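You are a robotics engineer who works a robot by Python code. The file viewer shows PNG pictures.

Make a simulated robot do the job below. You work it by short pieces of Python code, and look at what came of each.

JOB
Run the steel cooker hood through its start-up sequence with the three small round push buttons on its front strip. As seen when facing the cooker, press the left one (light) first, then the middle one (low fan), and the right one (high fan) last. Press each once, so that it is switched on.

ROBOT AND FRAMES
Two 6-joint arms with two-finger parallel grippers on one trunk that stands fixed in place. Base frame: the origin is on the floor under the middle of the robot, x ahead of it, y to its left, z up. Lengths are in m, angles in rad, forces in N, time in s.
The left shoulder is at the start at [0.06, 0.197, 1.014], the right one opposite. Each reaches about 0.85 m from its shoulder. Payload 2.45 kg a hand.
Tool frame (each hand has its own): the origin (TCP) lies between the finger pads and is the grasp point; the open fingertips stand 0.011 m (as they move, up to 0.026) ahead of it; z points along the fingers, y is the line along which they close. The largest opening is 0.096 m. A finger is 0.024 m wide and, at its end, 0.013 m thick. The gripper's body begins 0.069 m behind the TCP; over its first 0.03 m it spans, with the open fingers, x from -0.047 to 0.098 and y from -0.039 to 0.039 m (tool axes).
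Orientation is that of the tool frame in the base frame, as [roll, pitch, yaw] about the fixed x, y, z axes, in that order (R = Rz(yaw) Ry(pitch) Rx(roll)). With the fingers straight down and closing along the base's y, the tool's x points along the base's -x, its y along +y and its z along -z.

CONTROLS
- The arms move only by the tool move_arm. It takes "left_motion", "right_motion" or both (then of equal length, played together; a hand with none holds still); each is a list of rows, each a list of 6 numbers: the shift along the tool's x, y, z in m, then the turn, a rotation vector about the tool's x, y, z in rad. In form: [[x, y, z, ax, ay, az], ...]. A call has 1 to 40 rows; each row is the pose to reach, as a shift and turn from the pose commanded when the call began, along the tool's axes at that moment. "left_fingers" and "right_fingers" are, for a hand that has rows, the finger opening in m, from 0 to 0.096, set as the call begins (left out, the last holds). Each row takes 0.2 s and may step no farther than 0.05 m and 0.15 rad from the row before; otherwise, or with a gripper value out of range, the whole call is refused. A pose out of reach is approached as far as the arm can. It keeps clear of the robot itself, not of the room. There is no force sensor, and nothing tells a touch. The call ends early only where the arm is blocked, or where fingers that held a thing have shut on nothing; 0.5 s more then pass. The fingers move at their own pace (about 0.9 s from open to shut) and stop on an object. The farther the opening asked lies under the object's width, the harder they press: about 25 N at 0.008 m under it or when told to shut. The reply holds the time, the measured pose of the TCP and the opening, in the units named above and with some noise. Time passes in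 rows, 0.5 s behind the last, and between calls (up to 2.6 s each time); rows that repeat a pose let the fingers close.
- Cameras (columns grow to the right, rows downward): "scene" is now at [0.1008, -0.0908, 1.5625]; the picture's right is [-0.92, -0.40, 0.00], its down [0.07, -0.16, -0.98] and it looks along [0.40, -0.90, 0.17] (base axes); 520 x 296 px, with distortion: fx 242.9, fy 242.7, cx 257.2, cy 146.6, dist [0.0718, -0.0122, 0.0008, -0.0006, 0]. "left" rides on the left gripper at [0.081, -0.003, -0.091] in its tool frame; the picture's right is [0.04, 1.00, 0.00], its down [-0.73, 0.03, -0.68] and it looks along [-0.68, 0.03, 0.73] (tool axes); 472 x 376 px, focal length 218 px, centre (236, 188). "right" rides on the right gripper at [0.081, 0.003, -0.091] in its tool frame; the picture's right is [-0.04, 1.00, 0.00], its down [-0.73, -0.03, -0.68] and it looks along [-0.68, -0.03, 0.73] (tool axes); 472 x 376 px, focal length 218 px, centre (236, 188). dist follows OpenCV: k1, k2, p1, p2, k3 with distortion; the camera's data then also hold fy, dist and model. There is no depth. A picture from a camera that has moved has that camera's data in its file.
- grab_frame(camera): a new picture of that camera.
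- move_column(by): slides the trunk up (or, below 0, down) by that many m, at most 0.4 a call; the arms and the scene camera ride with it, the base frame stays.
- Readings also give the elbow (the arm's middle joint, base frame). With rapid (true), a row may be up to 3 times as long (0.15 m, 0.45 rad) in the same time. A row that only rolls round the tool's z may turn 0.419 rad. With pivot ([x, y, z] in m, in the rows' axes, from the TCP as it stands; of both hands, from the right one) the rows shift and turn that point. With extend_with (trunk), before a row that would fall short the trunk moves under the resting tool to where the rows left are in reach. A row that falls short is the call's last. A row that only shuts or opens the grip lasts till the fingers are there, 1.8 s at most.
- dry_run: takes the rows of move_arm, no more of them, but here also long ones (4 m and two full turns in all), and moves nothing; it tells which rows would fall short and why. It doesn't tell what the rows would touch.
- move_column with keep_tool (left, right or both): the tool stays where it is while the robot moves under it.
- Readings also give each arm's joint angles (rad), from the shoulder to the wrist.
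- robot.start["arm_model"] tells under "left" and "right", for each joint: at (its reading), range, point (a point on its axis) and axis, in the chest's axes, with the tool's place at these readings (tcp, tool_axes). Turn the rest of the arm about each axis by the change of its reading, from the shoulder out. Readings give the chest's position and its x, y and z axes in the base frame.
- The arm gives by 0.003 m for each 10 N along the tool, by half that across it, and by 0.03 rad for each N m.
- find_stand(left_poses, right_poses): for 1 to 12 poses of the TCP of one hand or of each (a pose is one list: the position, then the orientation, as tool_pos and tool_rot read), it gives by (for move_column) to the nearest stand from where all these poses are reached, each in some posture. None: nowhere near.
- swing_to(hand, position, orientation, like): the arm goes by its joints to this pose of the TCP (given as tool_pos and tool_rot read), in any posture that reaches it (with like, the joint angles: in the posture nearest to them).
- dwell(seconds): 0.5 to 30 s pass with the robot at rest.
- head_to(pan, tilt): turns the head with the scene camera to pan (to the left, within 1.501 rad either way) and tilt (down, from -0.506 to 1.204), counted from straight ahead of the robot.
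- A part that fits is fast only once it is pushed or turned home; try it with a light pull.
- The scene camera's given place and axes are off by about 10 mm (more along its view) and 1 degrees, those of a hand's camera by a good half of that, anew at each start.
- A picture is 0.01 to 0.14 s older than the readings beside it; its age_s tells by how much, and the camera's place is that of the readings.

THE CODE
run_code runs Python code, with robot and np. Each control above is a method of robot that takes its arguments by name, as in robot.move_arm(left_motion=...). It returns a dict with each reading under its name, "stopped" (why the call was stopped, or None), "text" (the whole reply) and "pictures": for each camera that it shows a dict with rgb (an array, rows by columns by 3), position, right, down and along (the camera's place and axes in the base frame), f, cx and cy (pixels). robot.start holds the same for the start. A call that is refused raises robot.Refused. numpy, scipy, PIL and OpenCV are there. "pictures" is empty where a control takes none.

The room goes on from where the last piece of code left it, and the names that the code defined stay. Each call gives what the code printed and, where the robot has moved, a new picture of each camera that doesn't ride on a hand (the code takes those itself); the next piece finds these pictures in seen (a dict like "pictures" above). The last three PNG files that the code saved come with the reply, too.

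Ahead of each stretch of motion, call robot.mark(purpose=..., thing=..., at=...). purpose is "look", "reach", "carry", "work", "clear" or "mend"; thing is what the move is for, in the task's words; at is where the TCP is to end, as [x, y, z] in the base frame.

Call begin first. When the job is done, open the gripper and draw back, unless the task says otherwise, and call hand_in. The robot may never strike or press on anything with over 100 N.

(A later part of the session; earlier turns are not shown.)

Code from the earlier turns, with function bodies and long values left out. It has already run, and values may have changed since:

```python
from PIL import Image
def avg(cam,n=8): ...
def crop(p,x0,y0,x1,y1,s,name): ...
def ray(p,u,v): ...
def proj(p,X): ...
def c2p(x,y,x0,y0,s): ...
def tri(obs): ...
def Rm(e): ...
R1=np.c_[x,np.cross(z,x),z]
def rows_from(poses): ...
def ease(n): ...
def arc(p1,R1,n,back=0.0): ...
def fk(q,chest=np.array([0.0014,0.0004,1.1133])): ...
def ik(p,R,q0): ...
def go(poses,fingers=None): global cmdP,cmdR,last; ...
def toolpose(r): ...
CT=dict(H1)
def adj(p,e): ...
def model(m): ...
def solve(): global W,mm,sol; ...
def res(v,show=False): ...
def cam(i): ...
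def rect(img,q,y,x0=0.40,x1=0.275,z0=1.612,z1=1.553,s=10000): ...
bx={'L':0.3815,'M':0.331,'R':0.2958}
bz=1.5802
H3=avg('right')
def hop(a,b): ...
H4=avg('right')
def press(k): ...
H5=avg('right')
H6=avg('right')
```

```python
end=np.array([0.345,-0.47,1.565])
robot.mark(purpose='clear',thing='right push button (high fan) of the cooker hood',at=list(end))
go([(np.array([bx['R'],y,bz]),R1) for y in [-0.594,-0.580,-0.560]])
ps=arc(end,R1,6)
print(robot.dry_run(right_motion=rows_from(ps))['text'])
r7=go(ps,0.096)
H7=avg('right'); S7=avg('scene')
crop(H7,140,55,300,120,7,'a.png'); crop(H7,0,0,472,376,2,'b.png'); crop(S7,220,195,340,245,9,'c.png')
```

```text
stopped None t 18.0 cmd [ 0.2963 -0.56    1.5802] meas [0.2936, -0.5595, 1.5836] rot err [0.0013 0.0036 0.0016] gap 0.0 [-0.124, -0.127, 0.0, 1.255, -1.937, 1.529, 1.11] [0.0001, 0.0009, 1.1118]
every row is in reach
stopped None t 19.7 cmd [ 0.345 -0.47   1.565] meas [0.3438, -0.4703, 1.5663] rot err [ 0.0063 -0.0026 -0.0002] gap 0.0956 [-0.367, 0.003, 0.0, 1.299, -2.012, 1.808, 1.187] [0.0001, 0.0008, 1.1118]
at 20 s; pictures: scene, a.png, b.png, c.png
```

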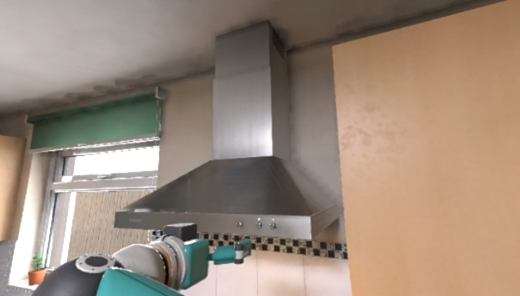

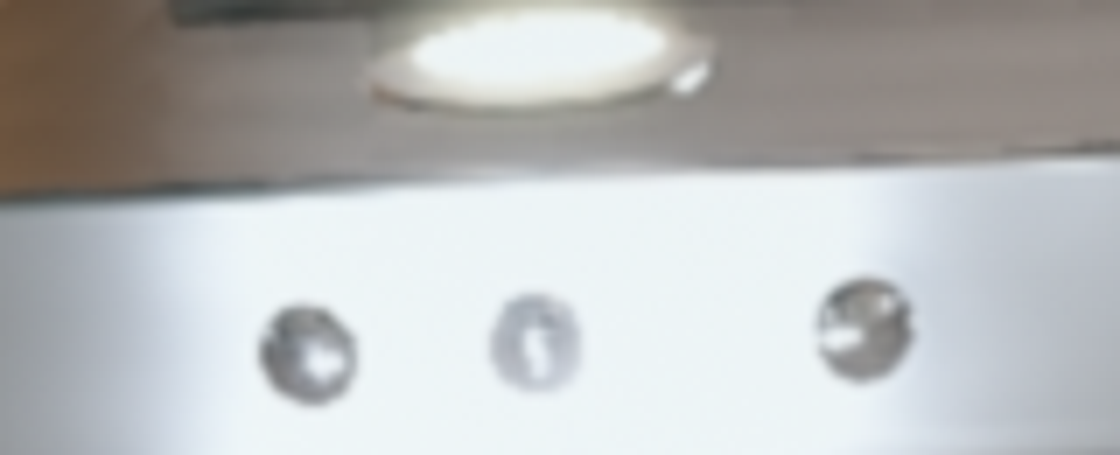

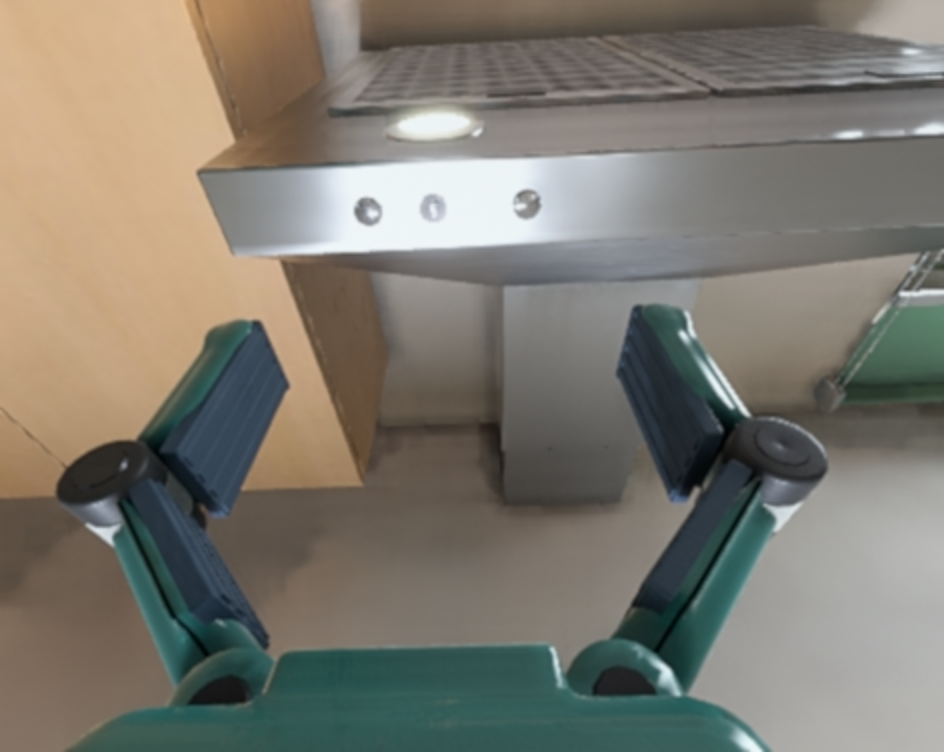

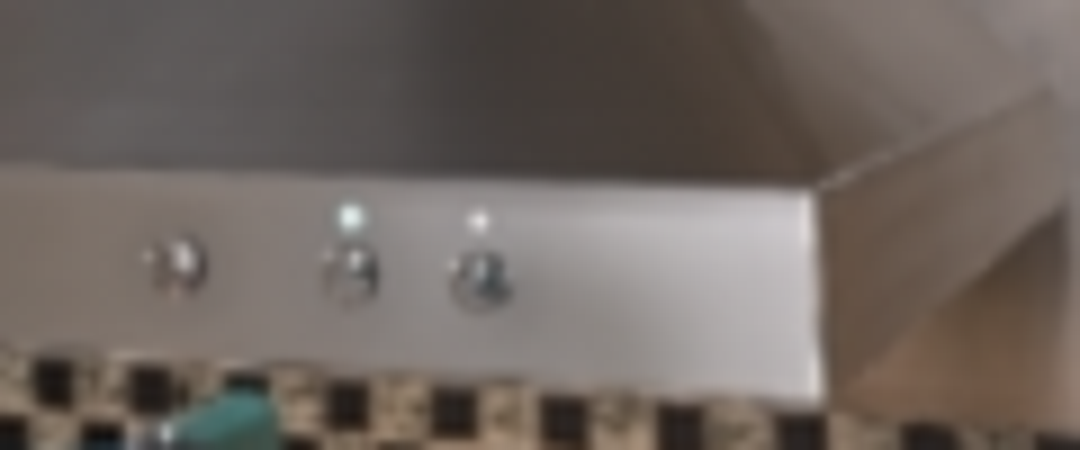

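Request:
hand_in()

```text
Handed in.
```

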